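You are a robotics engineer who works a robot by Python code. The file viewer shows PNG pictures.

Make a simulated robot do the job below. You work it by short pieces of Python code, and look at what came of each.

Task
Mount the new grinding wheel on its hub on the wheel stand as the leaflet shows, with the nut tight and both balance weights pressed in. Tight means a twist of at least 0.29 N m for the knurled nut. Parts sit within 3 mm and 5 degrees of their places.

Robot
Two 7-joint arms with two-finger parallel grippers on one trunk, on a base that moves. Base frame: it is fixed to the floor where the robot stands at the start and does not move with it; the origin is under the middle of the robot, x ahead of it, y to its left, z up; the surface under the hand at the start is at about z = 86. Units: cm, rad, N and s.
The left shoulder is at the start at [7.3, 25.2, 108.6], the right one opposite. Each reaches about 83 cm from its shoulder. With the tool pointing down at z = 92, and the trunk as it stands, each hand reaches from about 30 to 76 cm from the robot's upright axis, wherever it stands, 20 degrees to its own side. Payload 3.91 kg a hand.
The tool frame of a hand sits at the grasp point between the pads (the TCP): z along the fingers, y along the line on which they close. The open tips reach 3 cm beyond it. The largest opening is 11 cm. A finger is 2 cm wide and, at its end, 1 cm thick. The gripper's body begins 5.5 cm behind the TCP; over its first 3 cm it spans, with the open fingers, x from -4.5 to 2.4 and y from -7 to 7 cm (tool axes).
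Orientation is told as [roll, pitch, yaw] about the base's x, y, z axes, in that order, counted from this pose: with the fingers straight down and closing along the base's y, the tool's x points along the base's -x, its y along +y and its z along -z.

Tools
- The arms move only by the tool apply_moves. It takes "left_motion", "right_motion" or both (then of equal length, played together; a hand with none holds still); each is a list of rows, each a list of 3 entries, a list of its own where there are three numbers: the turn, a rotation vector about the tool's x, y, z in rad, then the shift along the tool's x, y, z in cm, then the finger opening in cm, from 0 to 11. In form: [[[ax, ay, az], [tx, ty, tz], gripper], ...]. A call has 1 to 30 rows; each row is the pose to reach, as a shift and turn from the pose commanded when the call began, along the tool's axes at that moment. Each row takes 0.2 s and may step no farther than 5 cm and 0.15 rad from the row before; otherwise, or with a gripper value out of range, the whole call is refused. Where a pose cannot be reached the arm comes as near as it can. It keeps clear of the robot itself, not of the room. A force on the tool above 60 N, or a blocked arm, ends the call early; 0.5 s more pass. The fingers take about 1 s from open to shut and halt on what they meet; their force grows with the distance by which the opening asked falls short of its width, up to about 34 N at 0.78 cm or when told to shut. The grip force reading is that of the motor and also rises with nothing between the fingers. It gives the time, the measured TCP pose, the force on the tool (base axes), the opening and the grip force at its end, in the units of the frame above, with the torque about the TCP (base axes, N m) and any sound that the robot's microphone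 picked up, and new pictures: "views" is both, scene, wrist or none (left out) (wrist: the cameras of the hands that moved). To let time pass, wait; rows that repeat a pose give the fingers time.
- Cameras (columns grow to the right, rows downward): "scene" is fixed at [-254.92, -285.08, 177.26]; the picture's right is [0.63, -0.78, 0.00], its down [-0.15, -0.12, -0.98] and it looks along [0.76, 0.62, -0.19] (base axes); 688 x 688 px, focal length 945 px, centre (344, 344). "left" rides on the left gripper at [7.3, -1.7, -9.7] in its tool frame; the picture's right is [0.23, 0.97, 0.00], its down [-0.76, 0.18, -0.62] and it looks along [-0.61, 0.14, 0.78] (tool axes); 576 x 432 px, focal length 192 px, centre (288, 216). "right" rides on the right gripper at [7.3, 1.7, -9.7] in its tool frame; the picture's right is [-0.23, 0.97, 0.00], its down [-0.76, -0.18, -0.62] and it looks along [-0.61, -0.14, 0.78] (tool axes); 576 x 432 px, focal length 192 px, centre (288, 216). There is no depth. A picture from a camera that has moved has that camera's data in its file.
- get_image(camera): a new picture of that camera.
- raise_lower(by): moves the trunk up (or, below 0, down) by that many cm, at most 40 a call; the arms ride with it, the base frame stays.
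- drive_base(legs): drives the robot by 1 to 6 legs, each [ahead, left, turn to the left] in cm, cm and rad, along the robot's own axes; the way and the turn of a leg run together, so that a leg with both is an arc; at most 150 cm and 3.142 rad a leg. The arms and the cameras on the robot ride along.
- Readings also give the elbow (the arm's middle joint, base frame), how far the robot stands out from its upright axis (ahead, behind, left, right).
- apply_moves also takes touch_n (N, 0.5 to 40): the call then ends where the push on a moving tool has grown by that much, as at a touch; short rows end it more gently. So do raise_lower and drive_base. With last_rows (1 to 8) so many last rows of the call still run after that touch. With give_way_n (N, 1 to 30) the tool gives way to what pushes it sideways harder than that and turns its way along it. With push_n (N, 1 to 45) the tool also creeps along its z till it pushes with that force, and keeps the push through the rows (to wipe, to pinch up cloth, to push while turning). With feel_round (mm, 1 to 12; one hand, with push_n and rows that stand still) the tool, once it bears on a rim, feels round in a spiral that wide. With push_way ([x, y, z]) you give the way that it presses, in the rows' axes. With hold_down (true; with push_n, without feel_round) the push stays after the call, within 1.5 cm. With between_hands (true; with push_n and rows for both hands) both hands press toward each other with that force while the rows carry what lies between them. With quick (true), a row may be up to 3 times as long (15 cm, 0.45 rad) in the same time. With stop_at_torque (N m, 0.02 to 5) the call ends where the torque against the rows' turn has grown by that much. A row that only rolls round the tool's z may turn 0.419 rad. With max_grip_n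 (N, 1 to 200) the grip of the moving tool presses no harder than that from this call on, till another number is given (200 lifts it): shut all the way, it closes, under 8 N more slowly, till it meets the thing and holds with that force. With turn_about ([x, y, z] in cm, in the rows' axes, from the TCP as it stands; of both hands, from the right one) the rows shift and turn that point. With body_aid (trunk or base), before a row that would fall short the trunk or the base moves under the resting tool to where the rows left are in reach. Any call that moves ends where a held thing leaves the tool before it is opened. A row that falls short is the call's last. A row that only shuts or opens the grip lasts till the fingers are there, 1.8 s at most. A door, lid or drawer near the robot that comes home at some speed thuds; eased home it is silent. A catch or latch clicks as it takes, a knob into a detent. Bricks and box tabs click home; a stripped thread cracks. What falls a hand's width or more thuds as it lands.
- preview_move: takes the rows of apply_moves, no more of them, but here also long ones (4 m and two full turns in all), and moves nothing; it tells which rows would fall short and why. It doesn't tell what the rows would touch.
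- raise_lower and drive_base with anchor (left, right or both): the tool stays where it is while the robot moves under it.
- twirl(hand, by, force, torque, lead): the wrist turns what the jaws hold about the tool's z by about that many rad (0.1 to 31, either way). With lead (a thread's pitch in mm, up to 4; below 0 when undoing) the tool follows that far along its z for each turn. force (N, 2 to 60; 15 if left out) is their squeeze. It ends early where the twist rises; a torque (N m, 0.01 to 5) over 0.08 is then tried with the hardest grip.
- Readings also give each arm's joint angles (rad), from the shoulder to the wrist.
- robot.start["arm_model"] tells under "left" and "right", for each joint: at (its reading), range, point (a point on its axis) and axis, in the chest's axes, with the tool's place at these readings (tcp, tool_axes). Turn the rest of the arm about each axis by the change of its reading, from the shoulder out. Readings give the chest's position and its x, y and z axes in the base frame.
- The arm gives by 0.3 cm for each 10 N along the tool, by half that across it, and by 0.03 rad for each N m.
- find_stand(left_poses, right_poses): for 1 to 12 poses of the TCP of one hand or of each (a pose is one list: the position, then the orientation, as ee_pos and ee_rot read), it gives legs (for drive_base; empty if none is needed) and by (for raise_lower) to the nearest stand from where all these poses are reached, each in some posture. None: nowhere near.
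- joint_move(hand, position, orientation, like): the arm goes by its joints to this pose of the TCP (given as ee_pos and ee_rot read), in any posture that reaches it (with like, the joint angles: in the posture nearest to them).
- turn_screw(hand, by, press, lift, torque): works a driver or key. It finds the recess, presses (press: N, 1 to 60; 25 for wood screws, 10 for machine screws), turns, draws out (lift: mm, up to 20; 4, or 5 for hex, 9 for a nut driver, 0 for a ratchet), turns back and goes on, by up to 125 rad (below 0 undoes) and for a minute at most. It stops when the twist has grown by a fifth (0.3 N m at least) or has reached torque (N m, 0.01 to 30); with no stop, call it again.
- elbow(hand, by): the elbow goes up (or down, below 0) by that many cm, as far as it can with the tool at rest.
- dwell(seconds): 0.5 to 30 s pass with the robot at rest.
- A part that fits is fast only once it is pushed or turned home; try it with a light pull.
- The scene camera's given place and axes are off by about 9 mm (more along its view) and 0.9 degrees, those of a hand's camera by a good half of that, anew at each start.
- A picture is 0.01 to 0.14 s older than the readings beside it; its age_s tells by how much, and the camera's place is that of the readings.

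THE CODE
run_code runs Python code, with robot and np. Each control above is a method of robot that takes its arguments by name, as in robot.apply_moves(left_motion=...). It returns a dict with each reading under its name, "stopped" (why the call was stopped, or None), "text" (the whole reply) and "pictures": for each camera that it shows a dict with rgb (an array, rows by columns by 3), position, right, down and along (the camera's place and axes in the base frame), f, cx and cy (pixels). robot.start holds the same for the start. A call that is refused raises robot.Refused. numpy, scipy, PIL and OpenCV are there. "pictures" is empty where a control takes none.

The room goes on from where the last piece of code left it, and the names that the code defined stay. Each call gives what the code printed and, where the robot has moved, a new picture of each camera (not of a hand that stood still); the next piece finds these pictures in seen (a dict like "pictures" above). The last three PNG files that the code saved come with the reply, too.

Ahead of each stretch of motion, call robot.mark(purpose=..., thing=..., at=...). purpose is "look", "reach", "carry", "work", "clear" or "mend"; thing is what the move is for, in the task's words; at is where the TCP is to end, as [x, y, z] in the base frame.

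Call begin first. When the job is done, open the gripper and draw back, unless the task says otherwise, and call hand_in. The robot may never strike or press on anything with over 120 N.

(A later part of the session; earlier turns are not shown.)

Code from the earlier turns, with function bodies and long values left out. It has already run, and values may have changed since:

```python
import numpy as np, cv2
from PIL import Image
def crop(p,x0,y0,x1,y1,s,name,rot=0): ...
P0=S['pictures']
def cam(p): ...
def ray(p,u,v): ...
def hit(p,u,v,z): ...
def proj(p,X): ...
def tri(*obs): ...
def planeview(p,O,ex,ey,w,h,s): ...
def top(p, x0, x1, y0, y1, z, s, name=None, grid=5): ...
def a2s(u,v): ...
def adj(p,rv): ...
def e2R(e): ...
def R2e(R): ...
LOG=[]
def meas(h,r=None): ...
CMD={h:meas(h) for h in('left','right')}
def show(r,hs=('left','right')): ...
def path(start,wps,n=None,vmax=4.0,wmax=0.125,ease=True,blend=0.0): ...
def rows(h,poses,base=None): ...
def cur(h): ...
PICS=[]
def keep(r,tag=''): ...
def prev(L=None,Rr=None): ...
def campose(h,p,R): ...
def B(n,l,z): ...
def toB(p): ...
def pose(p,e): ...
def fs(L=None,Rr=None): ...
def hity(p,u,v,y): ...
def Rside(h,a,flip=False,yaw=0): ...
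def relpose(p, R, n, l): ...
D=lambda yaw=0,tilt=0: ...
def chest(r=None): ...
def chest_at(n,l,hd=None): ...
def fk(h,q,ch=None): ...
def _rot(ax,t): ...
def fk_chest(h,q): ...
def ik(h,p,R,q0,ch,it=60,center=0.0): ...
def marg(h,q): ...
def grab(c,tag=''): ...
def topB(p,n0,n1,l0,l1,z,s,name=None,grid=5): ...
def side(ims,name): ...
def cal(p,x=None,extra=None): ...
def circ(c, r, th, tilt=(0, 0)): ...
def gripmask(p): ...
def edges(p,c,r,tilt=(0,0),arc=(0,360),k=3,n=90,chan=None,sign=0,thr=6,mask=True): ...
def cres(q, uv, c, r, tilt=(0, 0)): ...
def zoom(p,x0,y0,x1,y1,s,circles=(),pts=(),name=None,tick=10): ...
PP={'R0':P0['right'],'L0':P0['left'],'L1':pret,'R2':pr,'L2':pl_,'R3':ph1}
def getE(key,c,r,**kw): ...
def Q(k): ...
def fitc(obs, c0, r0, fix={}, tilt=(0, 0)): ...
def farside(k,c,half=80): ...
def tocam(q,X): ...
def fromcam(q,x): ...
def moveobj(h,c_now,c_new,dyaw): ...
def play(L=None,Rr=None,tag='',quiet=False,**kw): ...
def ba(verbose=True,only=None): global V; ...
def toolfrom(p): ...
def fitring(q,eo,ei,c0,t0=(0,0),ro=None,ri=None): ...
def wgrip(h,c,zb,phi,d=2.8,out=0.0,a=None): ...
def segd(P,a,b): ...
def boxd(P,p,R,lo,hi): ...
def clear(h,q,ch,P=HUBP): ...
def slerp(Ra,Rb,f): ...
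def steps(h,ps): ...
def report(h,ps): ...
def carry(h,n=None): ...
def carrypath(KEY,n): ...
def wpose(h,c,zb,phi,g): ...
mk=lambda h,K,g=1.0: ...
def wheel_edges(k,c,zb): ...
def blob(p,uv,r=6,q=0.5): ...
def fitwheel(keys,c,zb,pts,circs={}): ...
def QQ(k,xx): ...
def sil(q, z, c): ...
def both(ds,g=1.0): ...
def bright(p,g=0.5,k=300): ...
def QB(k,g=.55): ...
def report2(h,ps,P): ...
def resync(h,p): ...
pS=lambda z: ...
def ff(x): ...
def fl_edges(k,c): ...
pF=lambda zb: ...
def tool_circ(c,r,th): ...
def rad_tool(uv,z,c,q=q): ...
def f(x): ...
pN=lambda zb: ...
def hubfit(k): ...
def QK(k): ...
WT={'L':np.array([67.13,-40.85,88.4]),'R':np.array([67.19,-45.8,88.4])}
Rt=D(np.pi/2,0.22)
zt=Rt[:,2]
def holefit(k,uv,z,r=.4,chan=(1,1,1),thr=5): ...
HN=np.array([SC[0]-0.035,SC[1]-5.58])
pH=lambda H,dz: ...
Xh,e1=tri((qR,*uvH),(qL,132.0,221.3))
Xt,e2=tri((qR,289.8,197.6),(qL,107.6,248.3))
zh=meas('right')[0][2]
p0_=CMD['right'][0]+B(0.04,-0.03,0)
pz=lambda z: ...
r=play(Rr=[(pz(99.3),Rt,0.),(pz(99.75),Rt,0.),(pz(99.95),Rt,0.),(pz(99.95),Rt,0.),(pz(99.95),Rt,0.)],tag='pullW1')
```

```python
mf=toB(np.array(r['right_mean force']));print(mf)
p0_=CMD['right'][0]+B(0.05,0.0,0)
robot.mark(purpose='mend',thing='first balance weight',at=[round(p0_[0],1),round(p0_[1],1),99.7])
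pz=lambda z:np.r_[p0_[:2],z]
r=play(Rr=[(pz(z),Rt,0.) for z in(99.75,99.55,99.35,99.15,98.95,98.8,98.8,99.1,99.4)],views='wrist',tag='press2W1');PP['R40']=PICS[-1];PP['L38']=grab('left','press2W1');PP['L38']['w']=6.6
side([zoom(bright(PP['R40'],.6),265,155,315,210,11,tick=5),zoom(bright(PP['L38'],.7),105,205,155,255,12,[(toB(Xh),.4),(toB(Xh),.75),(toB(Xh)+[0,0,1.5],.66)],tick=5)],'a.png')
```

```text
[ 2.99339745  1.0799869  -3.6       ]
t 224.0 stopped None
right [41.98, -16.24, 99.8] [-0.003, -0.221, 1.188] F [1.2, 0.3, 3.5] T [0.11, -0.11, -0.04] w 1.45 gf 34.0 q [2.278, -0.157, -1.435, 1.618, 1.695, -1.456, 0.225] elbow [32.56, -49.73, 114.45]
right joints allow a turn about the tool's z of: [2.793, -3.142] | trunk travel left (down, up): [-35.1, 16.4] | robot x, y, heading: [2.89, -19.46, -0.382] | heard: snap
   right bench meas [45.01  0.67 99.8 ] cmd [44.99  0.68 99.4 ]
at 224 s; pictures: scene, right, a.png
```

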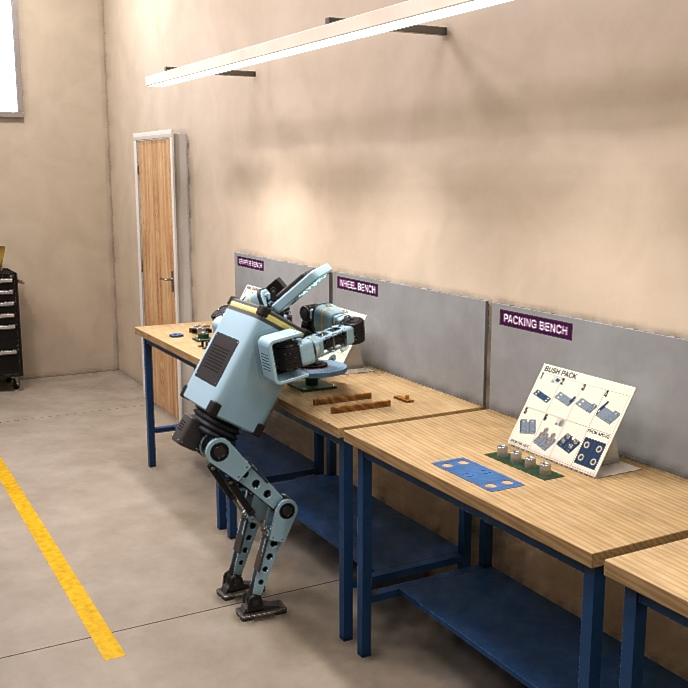

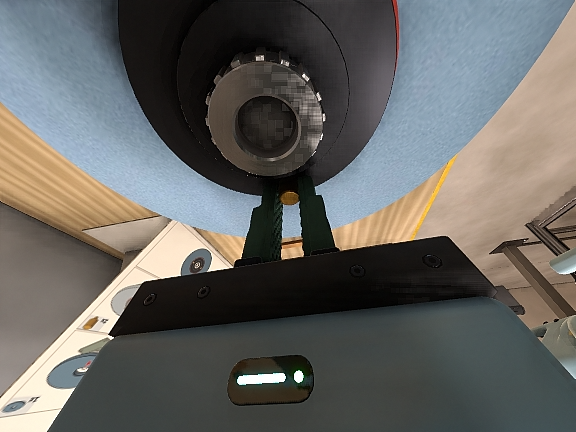

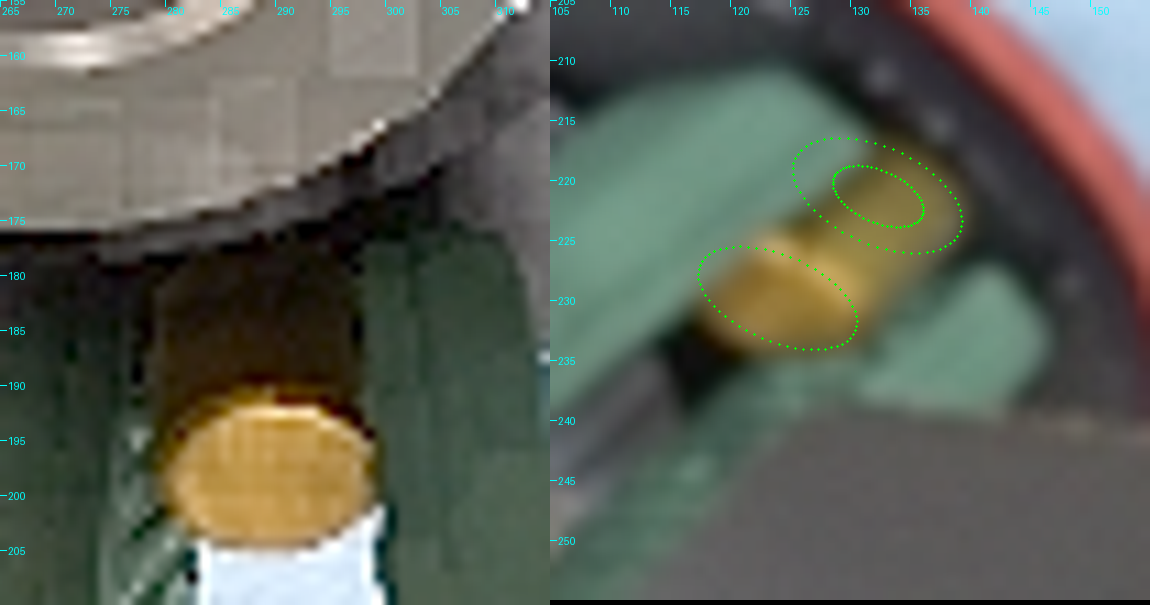

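```python
robot.mark(purpose='clear',thing='first balance weight',at=pz(103.2).round(1).tolist())
r=play(Rr=[(pz(99.45),Rt,3.0)],tag='relW1')
gW2=B(WT['R'][0],WT['R'][1]+0.15,87.42)-3.1*zt
Rp=path(cur('right'),[(pz(103.4),Rt,3.0),(B(47.5,-8,104),Rt,3.0),(B(62,-34,99.5),Rt,3.0),(gW2+B(-.3,.4,4),Rt,3.0),(gW2+[0,0,2.0],Rt,3.0)],vmax=4.0,blend=.45)
print([toB(p[0]).round(1).tolist() for p in Rp[:6]],steps('right',Rp))
if 'every row' in prev(Rr=Rp)['text'] and 'pop' not in r['text']:
    robot.mark(purpose='reach',thing='second balance weight',at=gW2.round(1).tolist())
    r=play(Rr=Rp,views='wrist',tag='preW2');PP['R41']=PICS[-1];PP['L39']=grab('left','preW2');PP['L39']['w']=6.6
    side([zoom(PP['R41'],260,150,320,210,10,[(WT['R'],.7),(WT['R']-[0,0,1.5],.75)],tick=5),zoom(bright(PP['L39'],.7),105,205,155,255,12,[(toB(Xh),.75),(toB(Xh)+[0,0,1.5],.66)],tick=5)],'a.png')
```

```text
t 225.1 stopped None
right [41.91, -16.27, 99.44] [-0.003, -0.221, 1.188] F [0.3, -0.4, 0.0] T [0.04, -0.05, 0.03] w 3.04 gf 0.1 q [2.276, -0.157, -1.436, 1.621, 1.691, -1.454, 0.227] elbow [32.61, -49.96, 114.41]
right joints allow a turn about the tool's z of: [2.793, -3.142] | trunk travel left (down, up): [-35.1, 16.4] | robot x, y, heading: [2.89, -19.46, -0.382]
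   right bench meas [44.95  0.61 99.44] cmd [44.99  0.68 99.45]
[[45.0, 0.7, 101.2], [45.3, -0.4, 103.3], [46.3, -4.0, 103.7], [47.5, -7.6, 103.9], [49.2, -11.0, 103.5], [51.0, -14.3, 102.9]] (3.83, 0.0)
every row is in reach
t 228.9 stopped None
right [44.78, -68.13, 92.84] [0.0, -0.217, 1.186] F [0.2, -0.6, 0.2] T [-0.01, 0.0, 0.0] w 3.04 gf 0.0 q [2.012, 0.876, -1.349, 1.508, 1.677, -1.588, -0.935] elbow [12.94, -76.09, 106.79]
right joints allow a turn about the tool's z of: [3.84, -1.92] | trunk travel left (down, up): [-35.1, 16.4] | robot x, y, heading: [2.89, -19.45, -0.382]
   right bench meas [ 67.04 -46.39  92.84] cmd [ 67.19 -46.33  92.45]
at 229 s; pictures: scene, right, a.png
```

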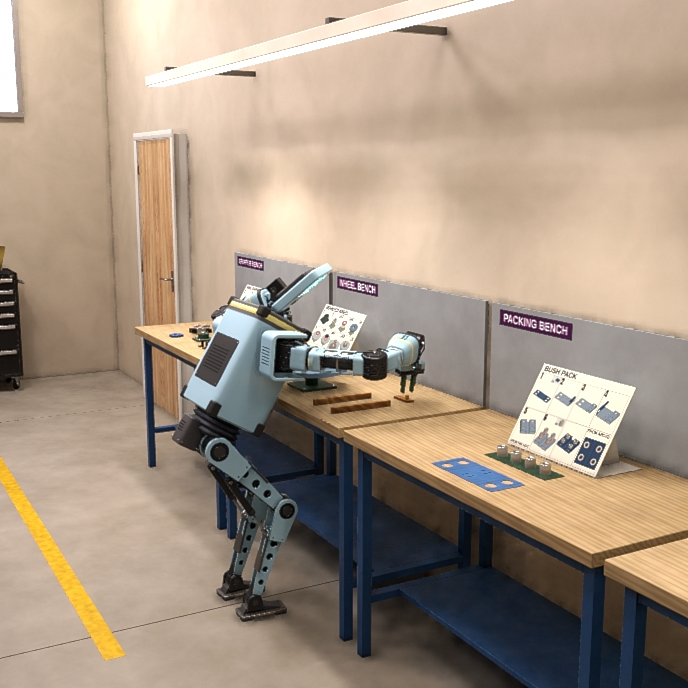

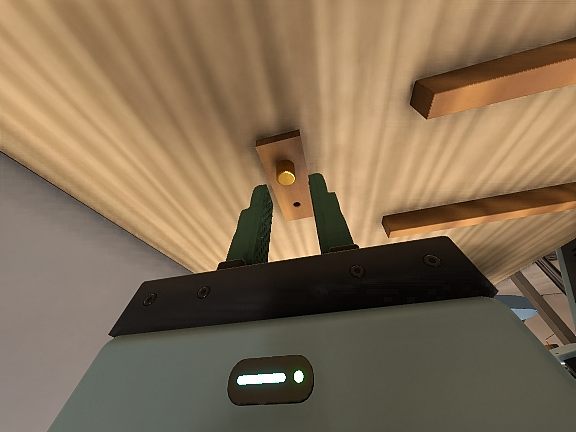

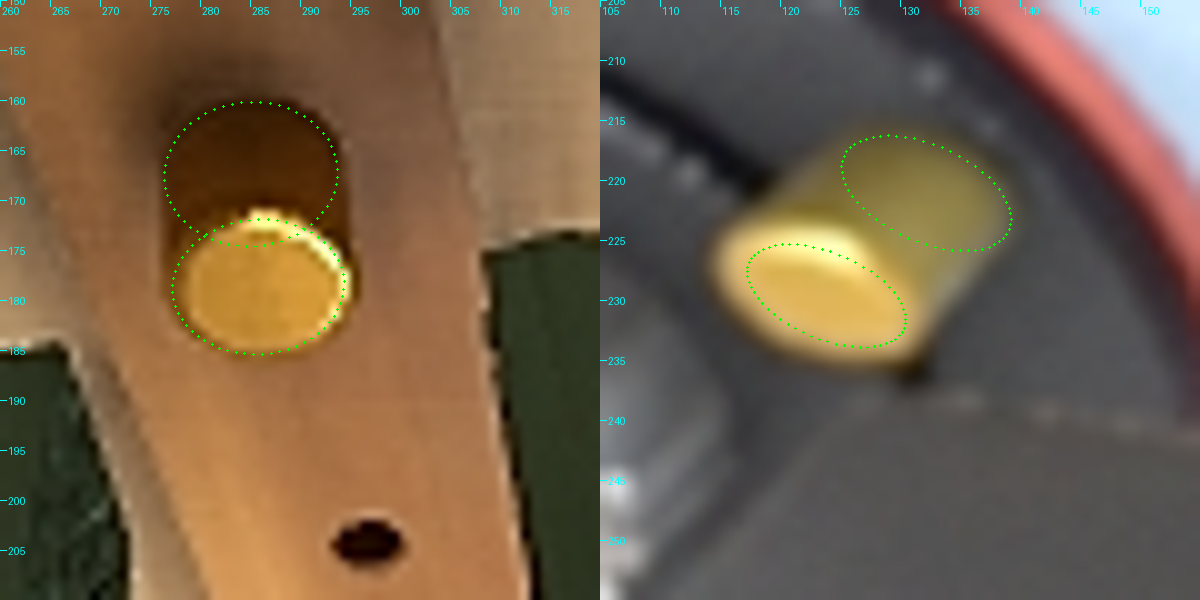

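```python
tp,tR=toolfrom(PP['R41']);est=(tp+PP['R41']['tool'][0])/2;print(toB(tp),toB(est))
wl=toB(hit(cal(PP['R41']),286.0,178.8,88.4));print(wl)
want=B(wl[0],wl[1]+0.15,87.42)-3.1*zt
gW2=CMD['right'][0]+np.r_[(want-tp)[:2],(want-est)[2]];print(toB(gW2))
r=play(Rr=path(cur('right'),[(gW2+[0,0,1],Rt,2.9),(gW2,Rt,2.8)],n=4),views='wrist',tag='atW2',touch_n=5);PP['R42']=PICS[-1]
if not r['stopped']:
    r=play(Rr=[(gW2,Rt,0.0)],views='wrist',tag='gripW2');PP['R43']=PICS[-1]
    if 1.2<r['right_grip_width']<1.8:
        robot.mark(purpose='carry',thing='second balance weight',at=(B(HN[0],HN[1]+.15,96.6)-3.1*zt).round(1).tolist())
        r=play(Rr=[(gW2+[0,0,d],Rt,0.0) for d in(0.3,0.8,1.6,2.6)],views='wrist',tag='liftW2');PP['R44']=PICS[-1]
        side([zoom(PP[k],255,150,325,220,6.5,tick=5) for k in('R42','R43','R44')],'a.png')
```

```text
[ 66.89245417 -46.3833485   92.82020245] [ 66.96684719 -46.38875063  92.83010123]
[ 67.17546656 -45.8085019   88.4       ]
[ 67.47301239 -46.27817706  90.06046296]
t 230.3 stopped None
right [45.01, -68.15, 90.26] [0.0, -0.217, 1.186] F [-1.0, 0.3, -0.3] T [-0.04, -0.02, -0.01] w 2.86 gf 0.0 q [1.997, 0.873, -1.391, 1.499, 1.667, -1.532, -0.949] elbow [13.18, -76.09, 106.66]
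right joints allow a turn about the tool's z of: [3.84, -1.92] | trunk travel left (down, up): [-35.1, 16.4] | robot x, y, heading: [2.89, -19.46, -0.382]
   right bench meas [ 67.26 -46.33  90.26] cmd [ 67.47 -46.28  90.06]
t 230.8 stopped None
right [45.07, -68.12, 90.24] [0.0, -0.217, 1.186] F [-0.7, 0.8, 0.2] T [0.05, 0.02, 0.01] w 1.45 gf 33.8 q [1.995, 0.871, -1.391, 1.499, 1.667, -1.534, -0.949] elbow [13.06, -76.06, 106.62]
right joints allow a turn about the tool's z of: [3.84, -1.92] | trunk travel left (down, up): [-35.1, 16.4] | robot x, y, heading: [2.89, -19.45, -0.382]
   right bench meas [ 67.31 -46.28  90.24] cmd [ 67.47 -46.28  90.06]
t 232.0 stopped None
right [45.14, -68.08, 92.96] [0.0, -0.217, 1.186] F [-0.9, 0.1, -0.4] T [0.0, 0.01, -0.03] w 1.45 gf 33.7 q [2.032, 0.867, -1.367, 1.494, 1.684, -1.587, -0.939] elbow [13.43, -75.96, 107.25]
right joints allow a turn about the tool's z of: [3.84, -1.92] | trunk travel left (down, up): [-35.1, 16.4] | robot x, y, heading: [2.9, -19.46, -0.382]
   right bench meas [ 67.36 -46.21  92.96] cmd [ 67.47 -46.28  92.66]
at 232 s; pictures: scene, right, a.png
```

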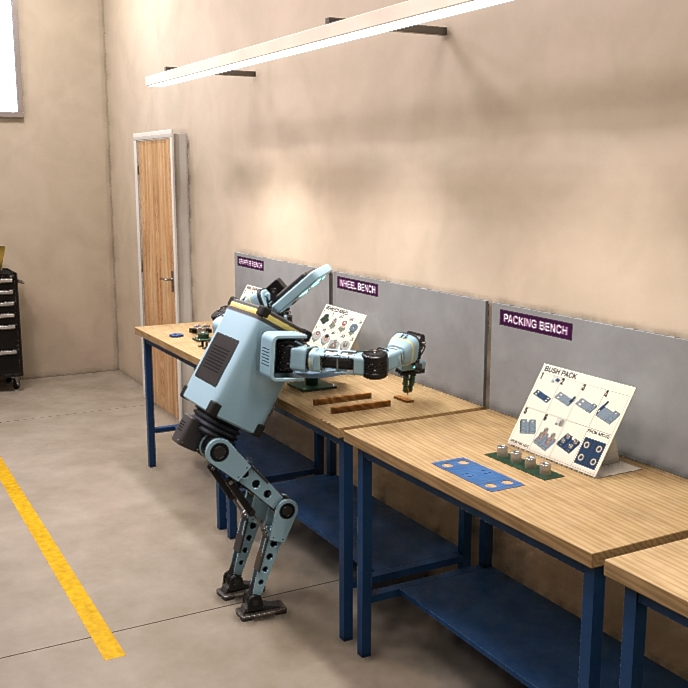

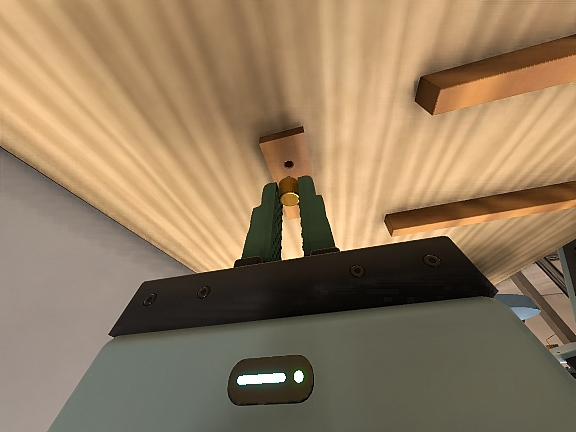

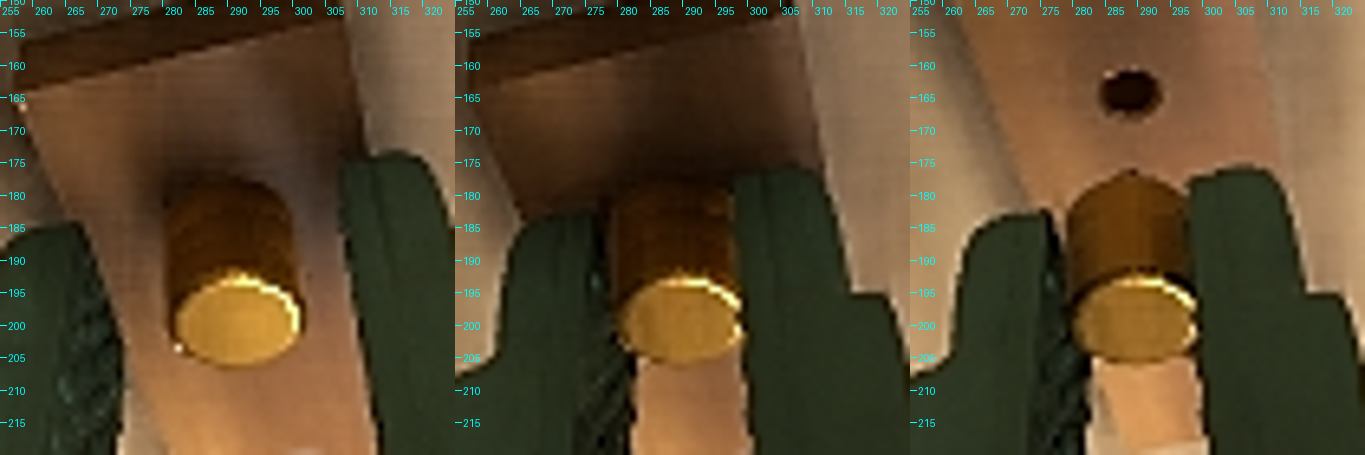

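```python
w1=tocam(cal(PP['R37']),Xt);w1b=tocam(cal(PP['R35']),hit(cal(PP['R35']),289.8,197.6,88.4));w1c=tocam(cal(PP['R34']),hit(cal(PP['R34']),289.8,197.6,88.4))
w2=np.mean([tocam(cal(PP[k]),hit(cal(PP[k]),289.8,199.4,88.4)) for k in('R42','R43')],0);print(w1,w1b,w1c,w2)
# height of the grip from the block's own hole, seen after each lift
w2=w2*(1+0.5*(w1[2]/((w1b[2]+w1c[2])/2)-1))
tp,tR=toolfrom(PP['R44']);wtop=fromcam(cal(PP['R44']),w2);off2=CMD['right'][0]-wtop;print(toB(wtop),toB(off2))
tgt=lambda dz:B(HN[0],HN[1],96.06+1.55+dz)+off2+B(-0.12,0.05,0.1)
Rp=path(cur('right'),[(B(64,-40,99.5),Rt,0),(tgt(4.0)+B(1.5,-3,0),Rt,0),(tgt(2.1),Rt,0)],vmax=3.8,blend=.6)
r=prev(Rr=Rp);print([toB(p[0]).round(1).tolist() for p in Rp[-8:]])
if 'every row' in r['text']:
    r=play(Rr=Rp,views='wrist',tag='hoverW2');PP['R45']=PICS[-1];PP['L40']=grab('left','hoverW2');PP['L40']['w']=6.6
    side([zoom(bright(PP['R45'],.6),260,148,320,215,9,tick=5),zoom(bright(PP['L40'],.7),10,200,150,290,6)],'a.png')
```

```text
[ 0.1155969  -1.3387658  14.04575788] [ 0.13276114 -1.35711389 14.1243103 ] [ 0.1326335  -1.35580912 14.11073074] [ 0.13132441 -1.21110291 13.97145825]
[ 67.42540116 -45.79493838  91.02407241] [ 0.04761123 -0.48323867  1.63639055]
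every row is in reach
[[55.7, -27.6, 101.3], [53.8, -24.7, 101.7], [51.9, -21.9, 102.1], [50.1, -19.1, 102.5], [48.2, -16.3, 102.9], [46.4, -13.5, 102.9], [45.3, -11.4, 102.0], [44.8, -10.5, 101.4]]
t 235.5 stopped None
right [37.63, -26.58, 101.42] [0.0, -0.215, 1.184] F [-0.4, 0.0, 0.5] T [0.0, 0.01, 0.0] w 1.45 gf 34.1 q [2.267, 0.161, -1.361, 1.958, 1.752, -1.518, 0.26] elbow [29.46, -59.85, 114.38]
right joints allow a turn about the tool's z of: [3.142, -3.142] | trunk travel left (down, up): [-35.1, 16.4] | robot x, y, heading: [2.89, -19.46, -0.382]
   right bench meas [ 44.85 -10.55 101.42] cmd [ 44.83 -10.51 101.45]
at 235 s; pictures: scene, right, a.png
```

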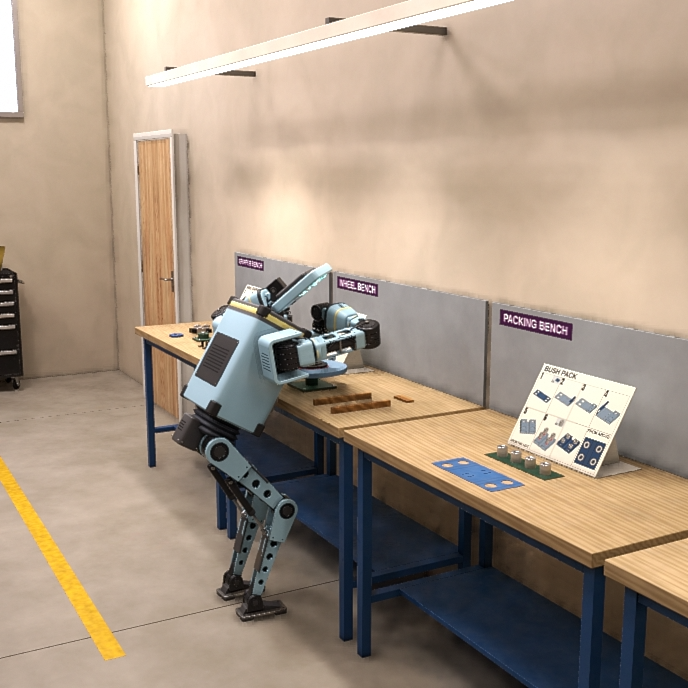

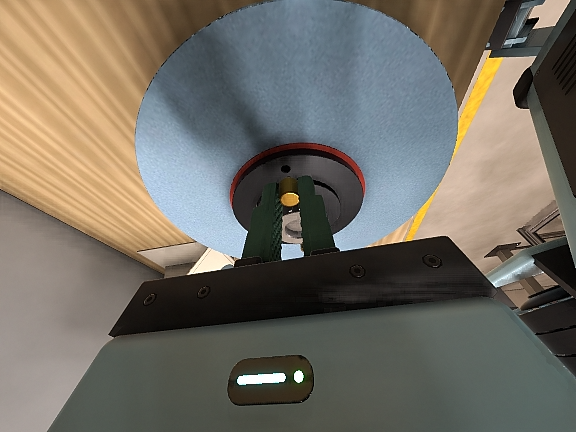

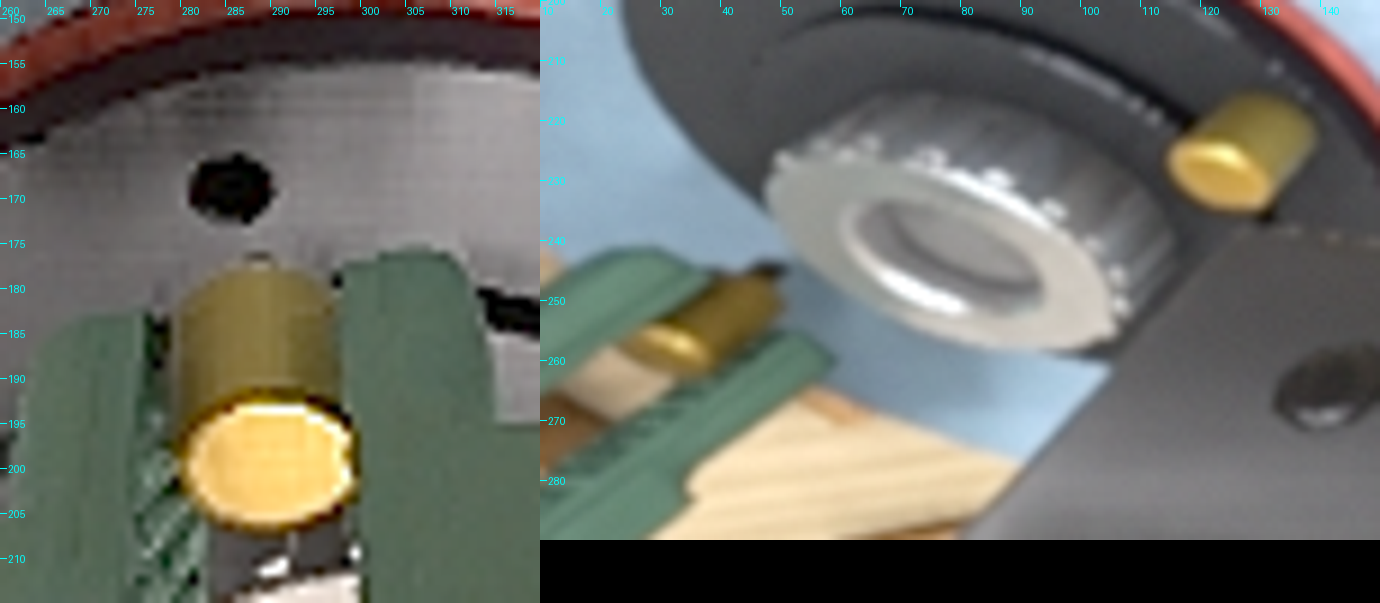

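```python
hx=hubfit('R45');qR,qL=cal(PP['R45']),cal(PP['L40'])
hf=holefit('R45',(285.7,169),hx[2]+1.14,thr=3);print('hole',hf,'from axis',hf[0][:2]-hx[:2])
wt=toB(fromcam(qR,w2));Xt2,e2=tri((qR,289.8,199.4),(qL,30.6,258.8));print('weight top',wt.round(2),'triangulated',toB(Xt2).round(2),e2)
dW=hf[0][:3]-wt;print('diff',dW.round(2))
```

```text
R45 hub axis / wheel top [44.974 -4.579 95.005] 0.18 100 46
hole (array([ 44.974, -10.159,  96.145,   0.395]), 0.07, 30) from axis [-1.11847376e-04 -5.58043157e+00]
weight top [ 44.84 -10.08  99.66] triangulated [44.8  -9.95 99.5 ] [0.07, 0.07]
diff [ 0.13 -0.08 -3.52]
at 235 s; pictures: none, as the robot has not moved
```

```python
p0_=CMD['right'][0]+B(0.16,-0.09,0);zh=meas('right')[0][2]
r=play(Rr=[(p0_-[0,0,d],Rt,0.0) for d in(0.3,0.7,1.0,1.2,1.4,1.6,1.8,2.0,2.2)],touch_n=4,views='wrist',tag='downW2');PP['R46']=PICS[-1]
print('went down',zh-meas('right')[0][2],toB(np.array(r['right_wrist_force'])),toB(np.array(r['right_wrist_torque'])))
hx=hubfit('R46');wt=toB(fromcam(cal(PP['R46']),w2));print('weight top',wt.round(2),'rel. to hole',(wt-[hx[0],hx[1]-5.58,hx[2]+1.14]).round(2))
zoom(bright(PP['R46'],.6),260,148,320,215,11,[([hx[0],hx[1]-5.58,hx[2]+1.14],.4)],tick=5,name='a.png')
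```

```text
t 238.0 stopped stopped in row 9 (right hand): the force on the tool changed by as much as was asked; the commanded pose now lies on the row's line, as far along as the tool got
right [37.71, -26.62, 99.54] [-0.001, -0.217, 1.186] F [-0.1, 1.4, -1.6] T [0.01, -0.06, 0.01] w 1.45 gf 34.0 q [2.257, 0.171, -1.401, 1.976, 1.724, -1.48, 0.258] elbow [29.67, -60.26, 113.74]
right joints allow a turn about the tool's z of: [2.793, -3.142] | trunk travel left (down, up): [-34.9, 16.6] | robot x, y, heading: [2.89, -19.46, -0.382] | heard: snap | stopped in row 9 (right hand): the force on the tool changed by as much as was asked; the commanded pose now lies on the row's line, as far along as the tool got
   right bench meas [ 44.94 -10.56  99.54] cmd [ 44.99 -10.6   99.54]
went down 1.8799999999999955 [-0.61716762  1.26059674 -1.6       ] [ 0.03174823 -0.05188497  0.01      ]
R46 hub axis / wheel top [44.897 -4.453 94.875] 0.21 92 41
weight top [ 44.9  -10.03  97.59] rel. to hole [0.   0.01 1.57]
at 238 s; pictures: scene, right, a.png
```

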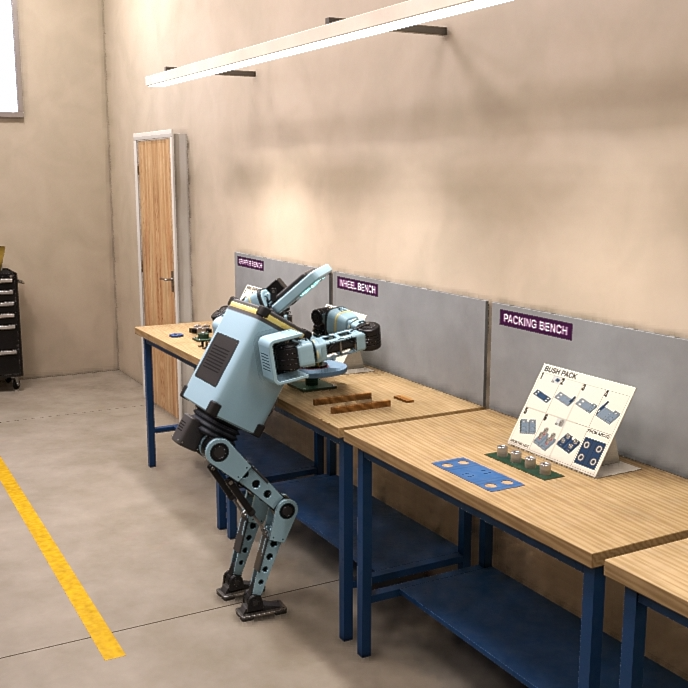

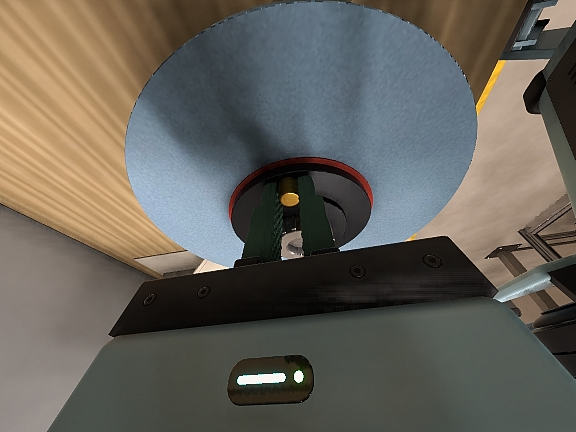

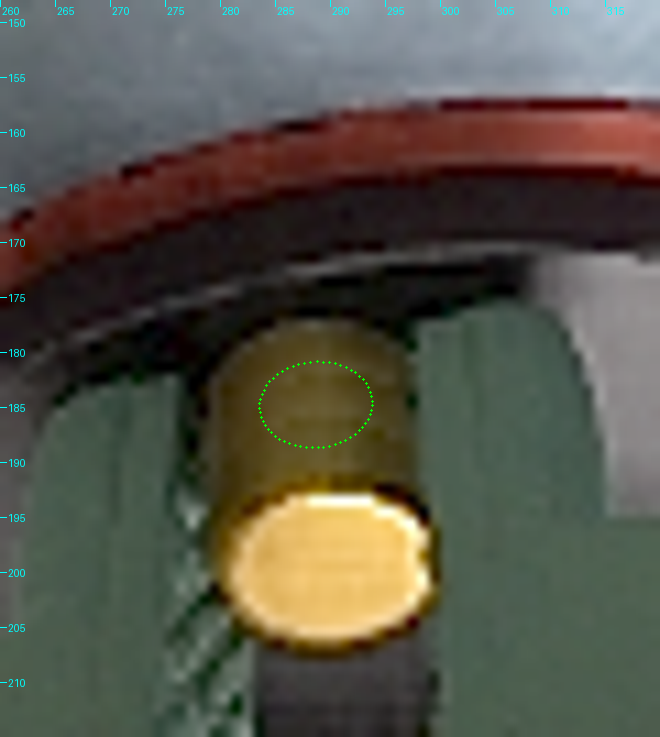

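```python
p0_=CMD['right'][0].copy();robot.mark(purpose='work',thing='second balance weight',at=p0_.round(1).tolist())
r=play(Rr=[(p0_-[0,0,d],Rt,0.0) for d in(0.25,0.5,0.7,0.7,0.7)],tag='pressW2');print(r.get('right_mean force'))
if 'pop' not in r['text']:
    pend=B(49,-27,105)
    robot.mark(purpose='clear',thing='second balance weight',at=pend.round(1).tolist())
    r=play(Rr=[(p0_-[0,0,0.45],Rt,0.0),(p0_-[0,0,0.25],Rt,0.0)],tag='easeW2')
    r=play(Rr=[(p0_-[0,0,0.2],Rt,3.0)],tag='relW2')
    Re=D(np.radians(35),0.0)
    Rp=path(cur('right'),[(p0_+B(0,-.6,4),Rt,3.0),(pend,Re,7.0)],vmax=3.4,blend=.5)
    r=play(Rr=Rp,views='wrist',tag='final');PP['R47']=PICS[-1];PP['L41']=grab('left','final');PP['L41']['w']=6.6
    side([zoom(bright(PP['R47'],.7),380,130,560,265,4.5),zoom(bright(PP['L41'],.7),10,160,170,280,4)],'a.png')
```

```text
t 239.1 stopped None
right [37.7, -26.63, 99.54] [-0.001, -0.224, 1.186] F [1.0, 3.1, 12.3] T [0.05, 0.04, 0.0] w 1.45 gf 34.1 q [2.251, 0.175, -1.4, 1.979, 1.721, -1.477, 0.257] elbow [29.48, -60.37, 114.09]
right joints allow a turn about the tool's z of: [2.793, -3.142] | trunk travel left (down, up): [-34.9, 16.6] | robot x, y, heading: [2.89, -19.46, -0.382]
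   right bench meas [ 44.93 -10.57  99.54] cmd [ 44.99 -10.6   98.84]
[0.51, 2.89, 12.84]
t 239.7 stopped None
right [37.7, -26.63, 99.54] [-0.002, -0.22, 1.188] F [0.9, 2.3, 3.7] T [0.08, -0.07, 0.0] w 1.45 gf 34.1 q [2.253, 0.173, -1.4, 1.979, 1.721, -1.478, 0.26] elbow [29.91, -60.02, 113.86]
right joints allow a turn about the tool's z of: [2.793, -3.142] | trunk travel left (down, up): [-34.9, 16.6] | robot x, y, heading: [2.9, -19.46, -0.382]
   right bench meas [ 44.93 -10.57  99.54] cmd [ 44.99 -10.6   99.29]
t 240.8 stopped None
right [37.65, -26.64, 99.4] [-0.002, -0.22, 1.188] F [0.2, 0.8, 0.8] T [0.01, 0.03, -0.01] w 3.09 gf 0.4 q [2.25, 0.176, -1.401, 1.981, 1.719, -1.477, 0.258] elbow [29.67, -60.26, 113.41]
right joints allow a turn about the tool's z of: [2.793, -3.142] | trunk travel left (down, up): [-34.9, 16.6] | robot x, y, heading: [2.89, -19.46, -0.382]
   right bench meas [ 44.89 -10.6   99.4 ] cmd [ 44.99 -10.6   99.34]
t 243.9 stopped None
right [35.07, -43.44, 105.14] [-0.004, -0.005, 0.224] F [0.3, -0.8, 0.2] T [0.01, 0.02, 0.02] w 6.96 gf 0.1 q [2.445, 0.557, -1.431, 2.046, 1.969, -1.714, 0.929] elbow [20.35, -69.72, 118.37]
right joints allow a turn about the tool's z of: [2.269, -4.014] | trunk travel left (down, up): [-34.9, 16.6] | robot x, y, heading: [2.89, -19.45, -0.382]
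   right bench meas [ 48.79 -27.14 105.14] cmd [ 49. -27. 105.]
at 244 s; pictures: scene, right, a.png
```

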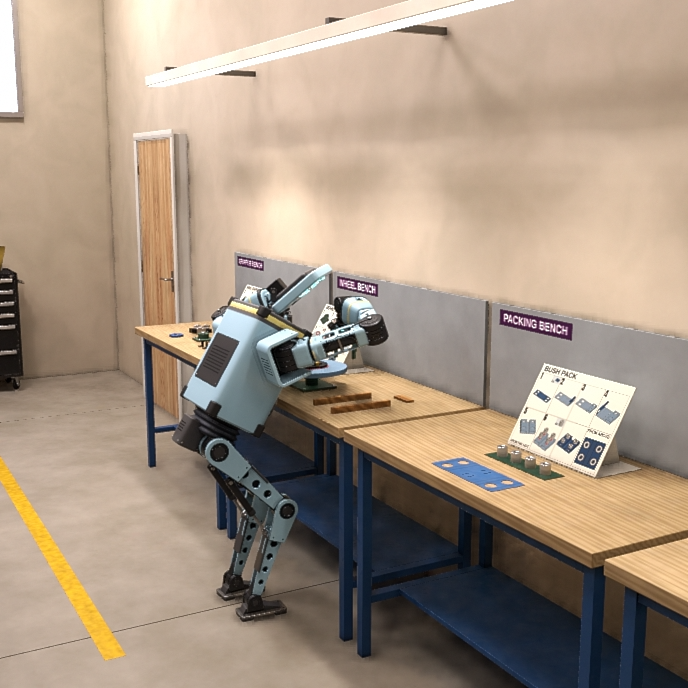

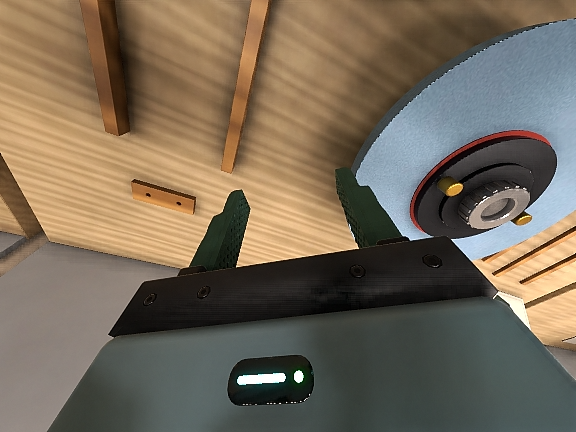

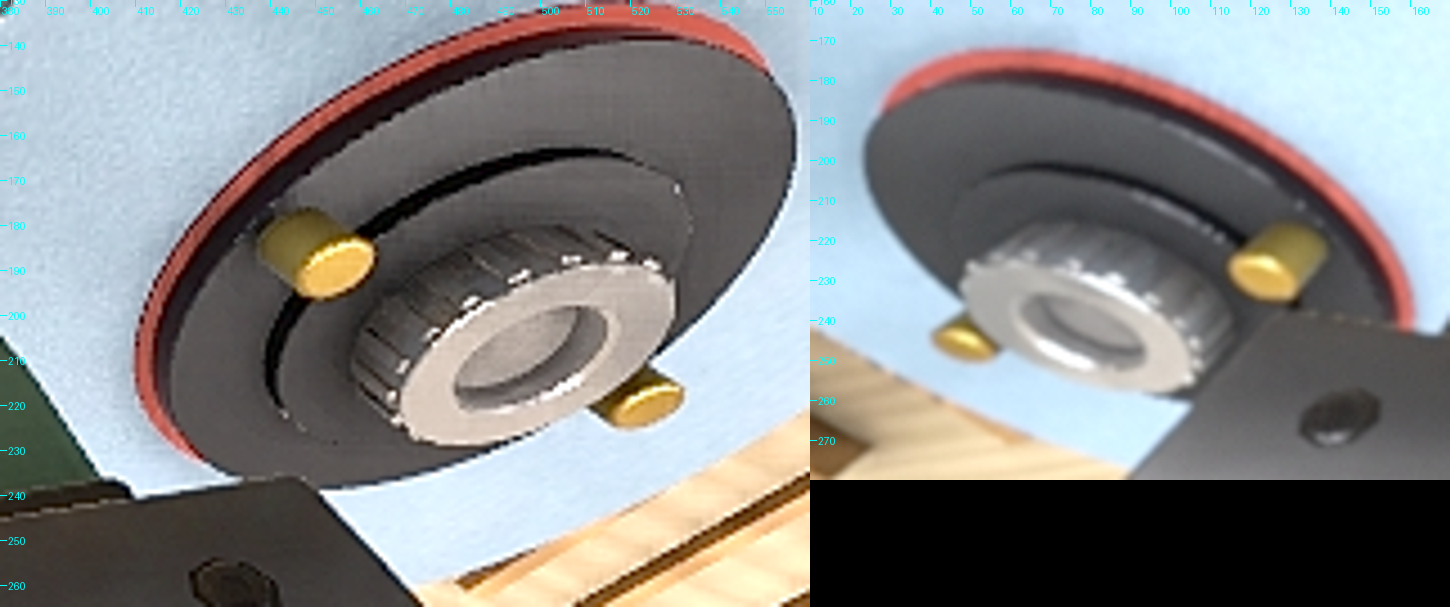

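```python
qR,qL=cal(PP['R47']),cal(PP['L41']);hx=hubfit('R47');hl_=hubfit('L41')
for n,a_,b_ in(('near weight',(454.6,188.6),(48.8,245.4)),('far weight',(523,218.6),(123.3,229.4)),('nut top',(498,209.3),(78.2,242.6))):
    X,e=tri((qR,*a_),(qL,*b_));print(n,(toB(X)-[hx[0],hx[1],(hx[2]+hl_[2])/2]).round(2),e)
print([(r_['t'],l) for r_ in LOG for l in r_['text'].split('\n') if l.startswith('heard')])
c=lambda z:[hx[0],hx[1],hx[2]+z]
side([zoom(bright(PP['R47'],.7),400,125,565,245,6,[(c(.12),7.18),(c(.12),6.75),(c(1.14),6.72),(c(1.75),4.35),(c(1.75),2.7)])],'a.png')
side([Image.fromarray(P0['scene']['rgb']).crop((300,300,480,430)).resize((720,520),Image.LANCZOS),Image.fromarray(seen['scene']['rgb']).crop((300,300,480,430)).resize((720,520),Image.LANCZOS)],'b.png')
```

```text
R47 hub axis / wheel top [44.986 -4.597 94.862] 0.11 39 39
L41 hub axis / wheel top [44.838 -4.406 94.886] 0.1 36 34
near weight [-0.1  -5.51  2.47] [0.06, 0.06]
far weight [-0.03  5.47  2.51] [0.04, 0.04]
nut top [-0.1   0.02  3.36] [0.04, 0.04]
[(220.9, 'heard: snap'), (222.0, 'heard: pop'), (224.0, 'heard: snap'), (238.0, 'heard: snap')]
at 244 s; pictures: a.png, b.png
```

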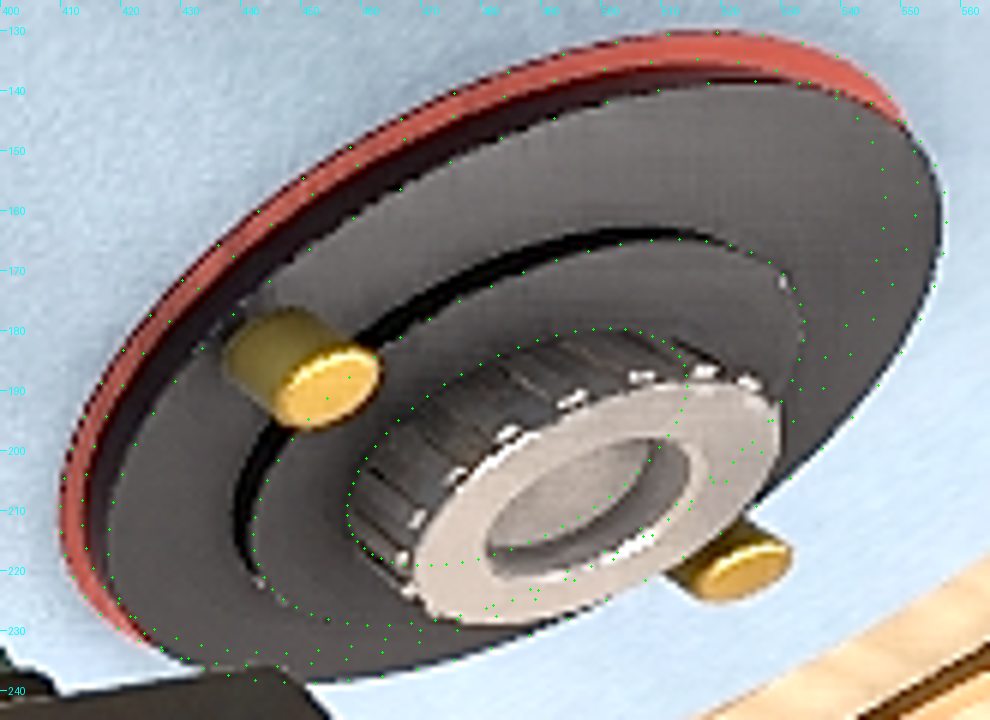

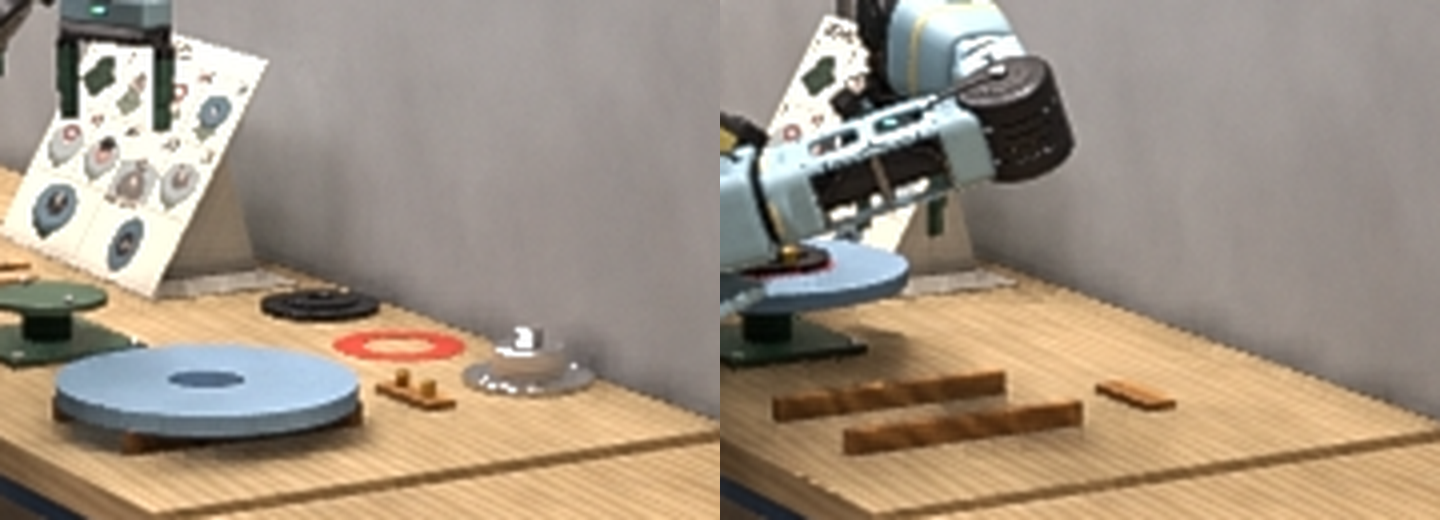

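Request:
hand_in()

```text
Handed in.
```

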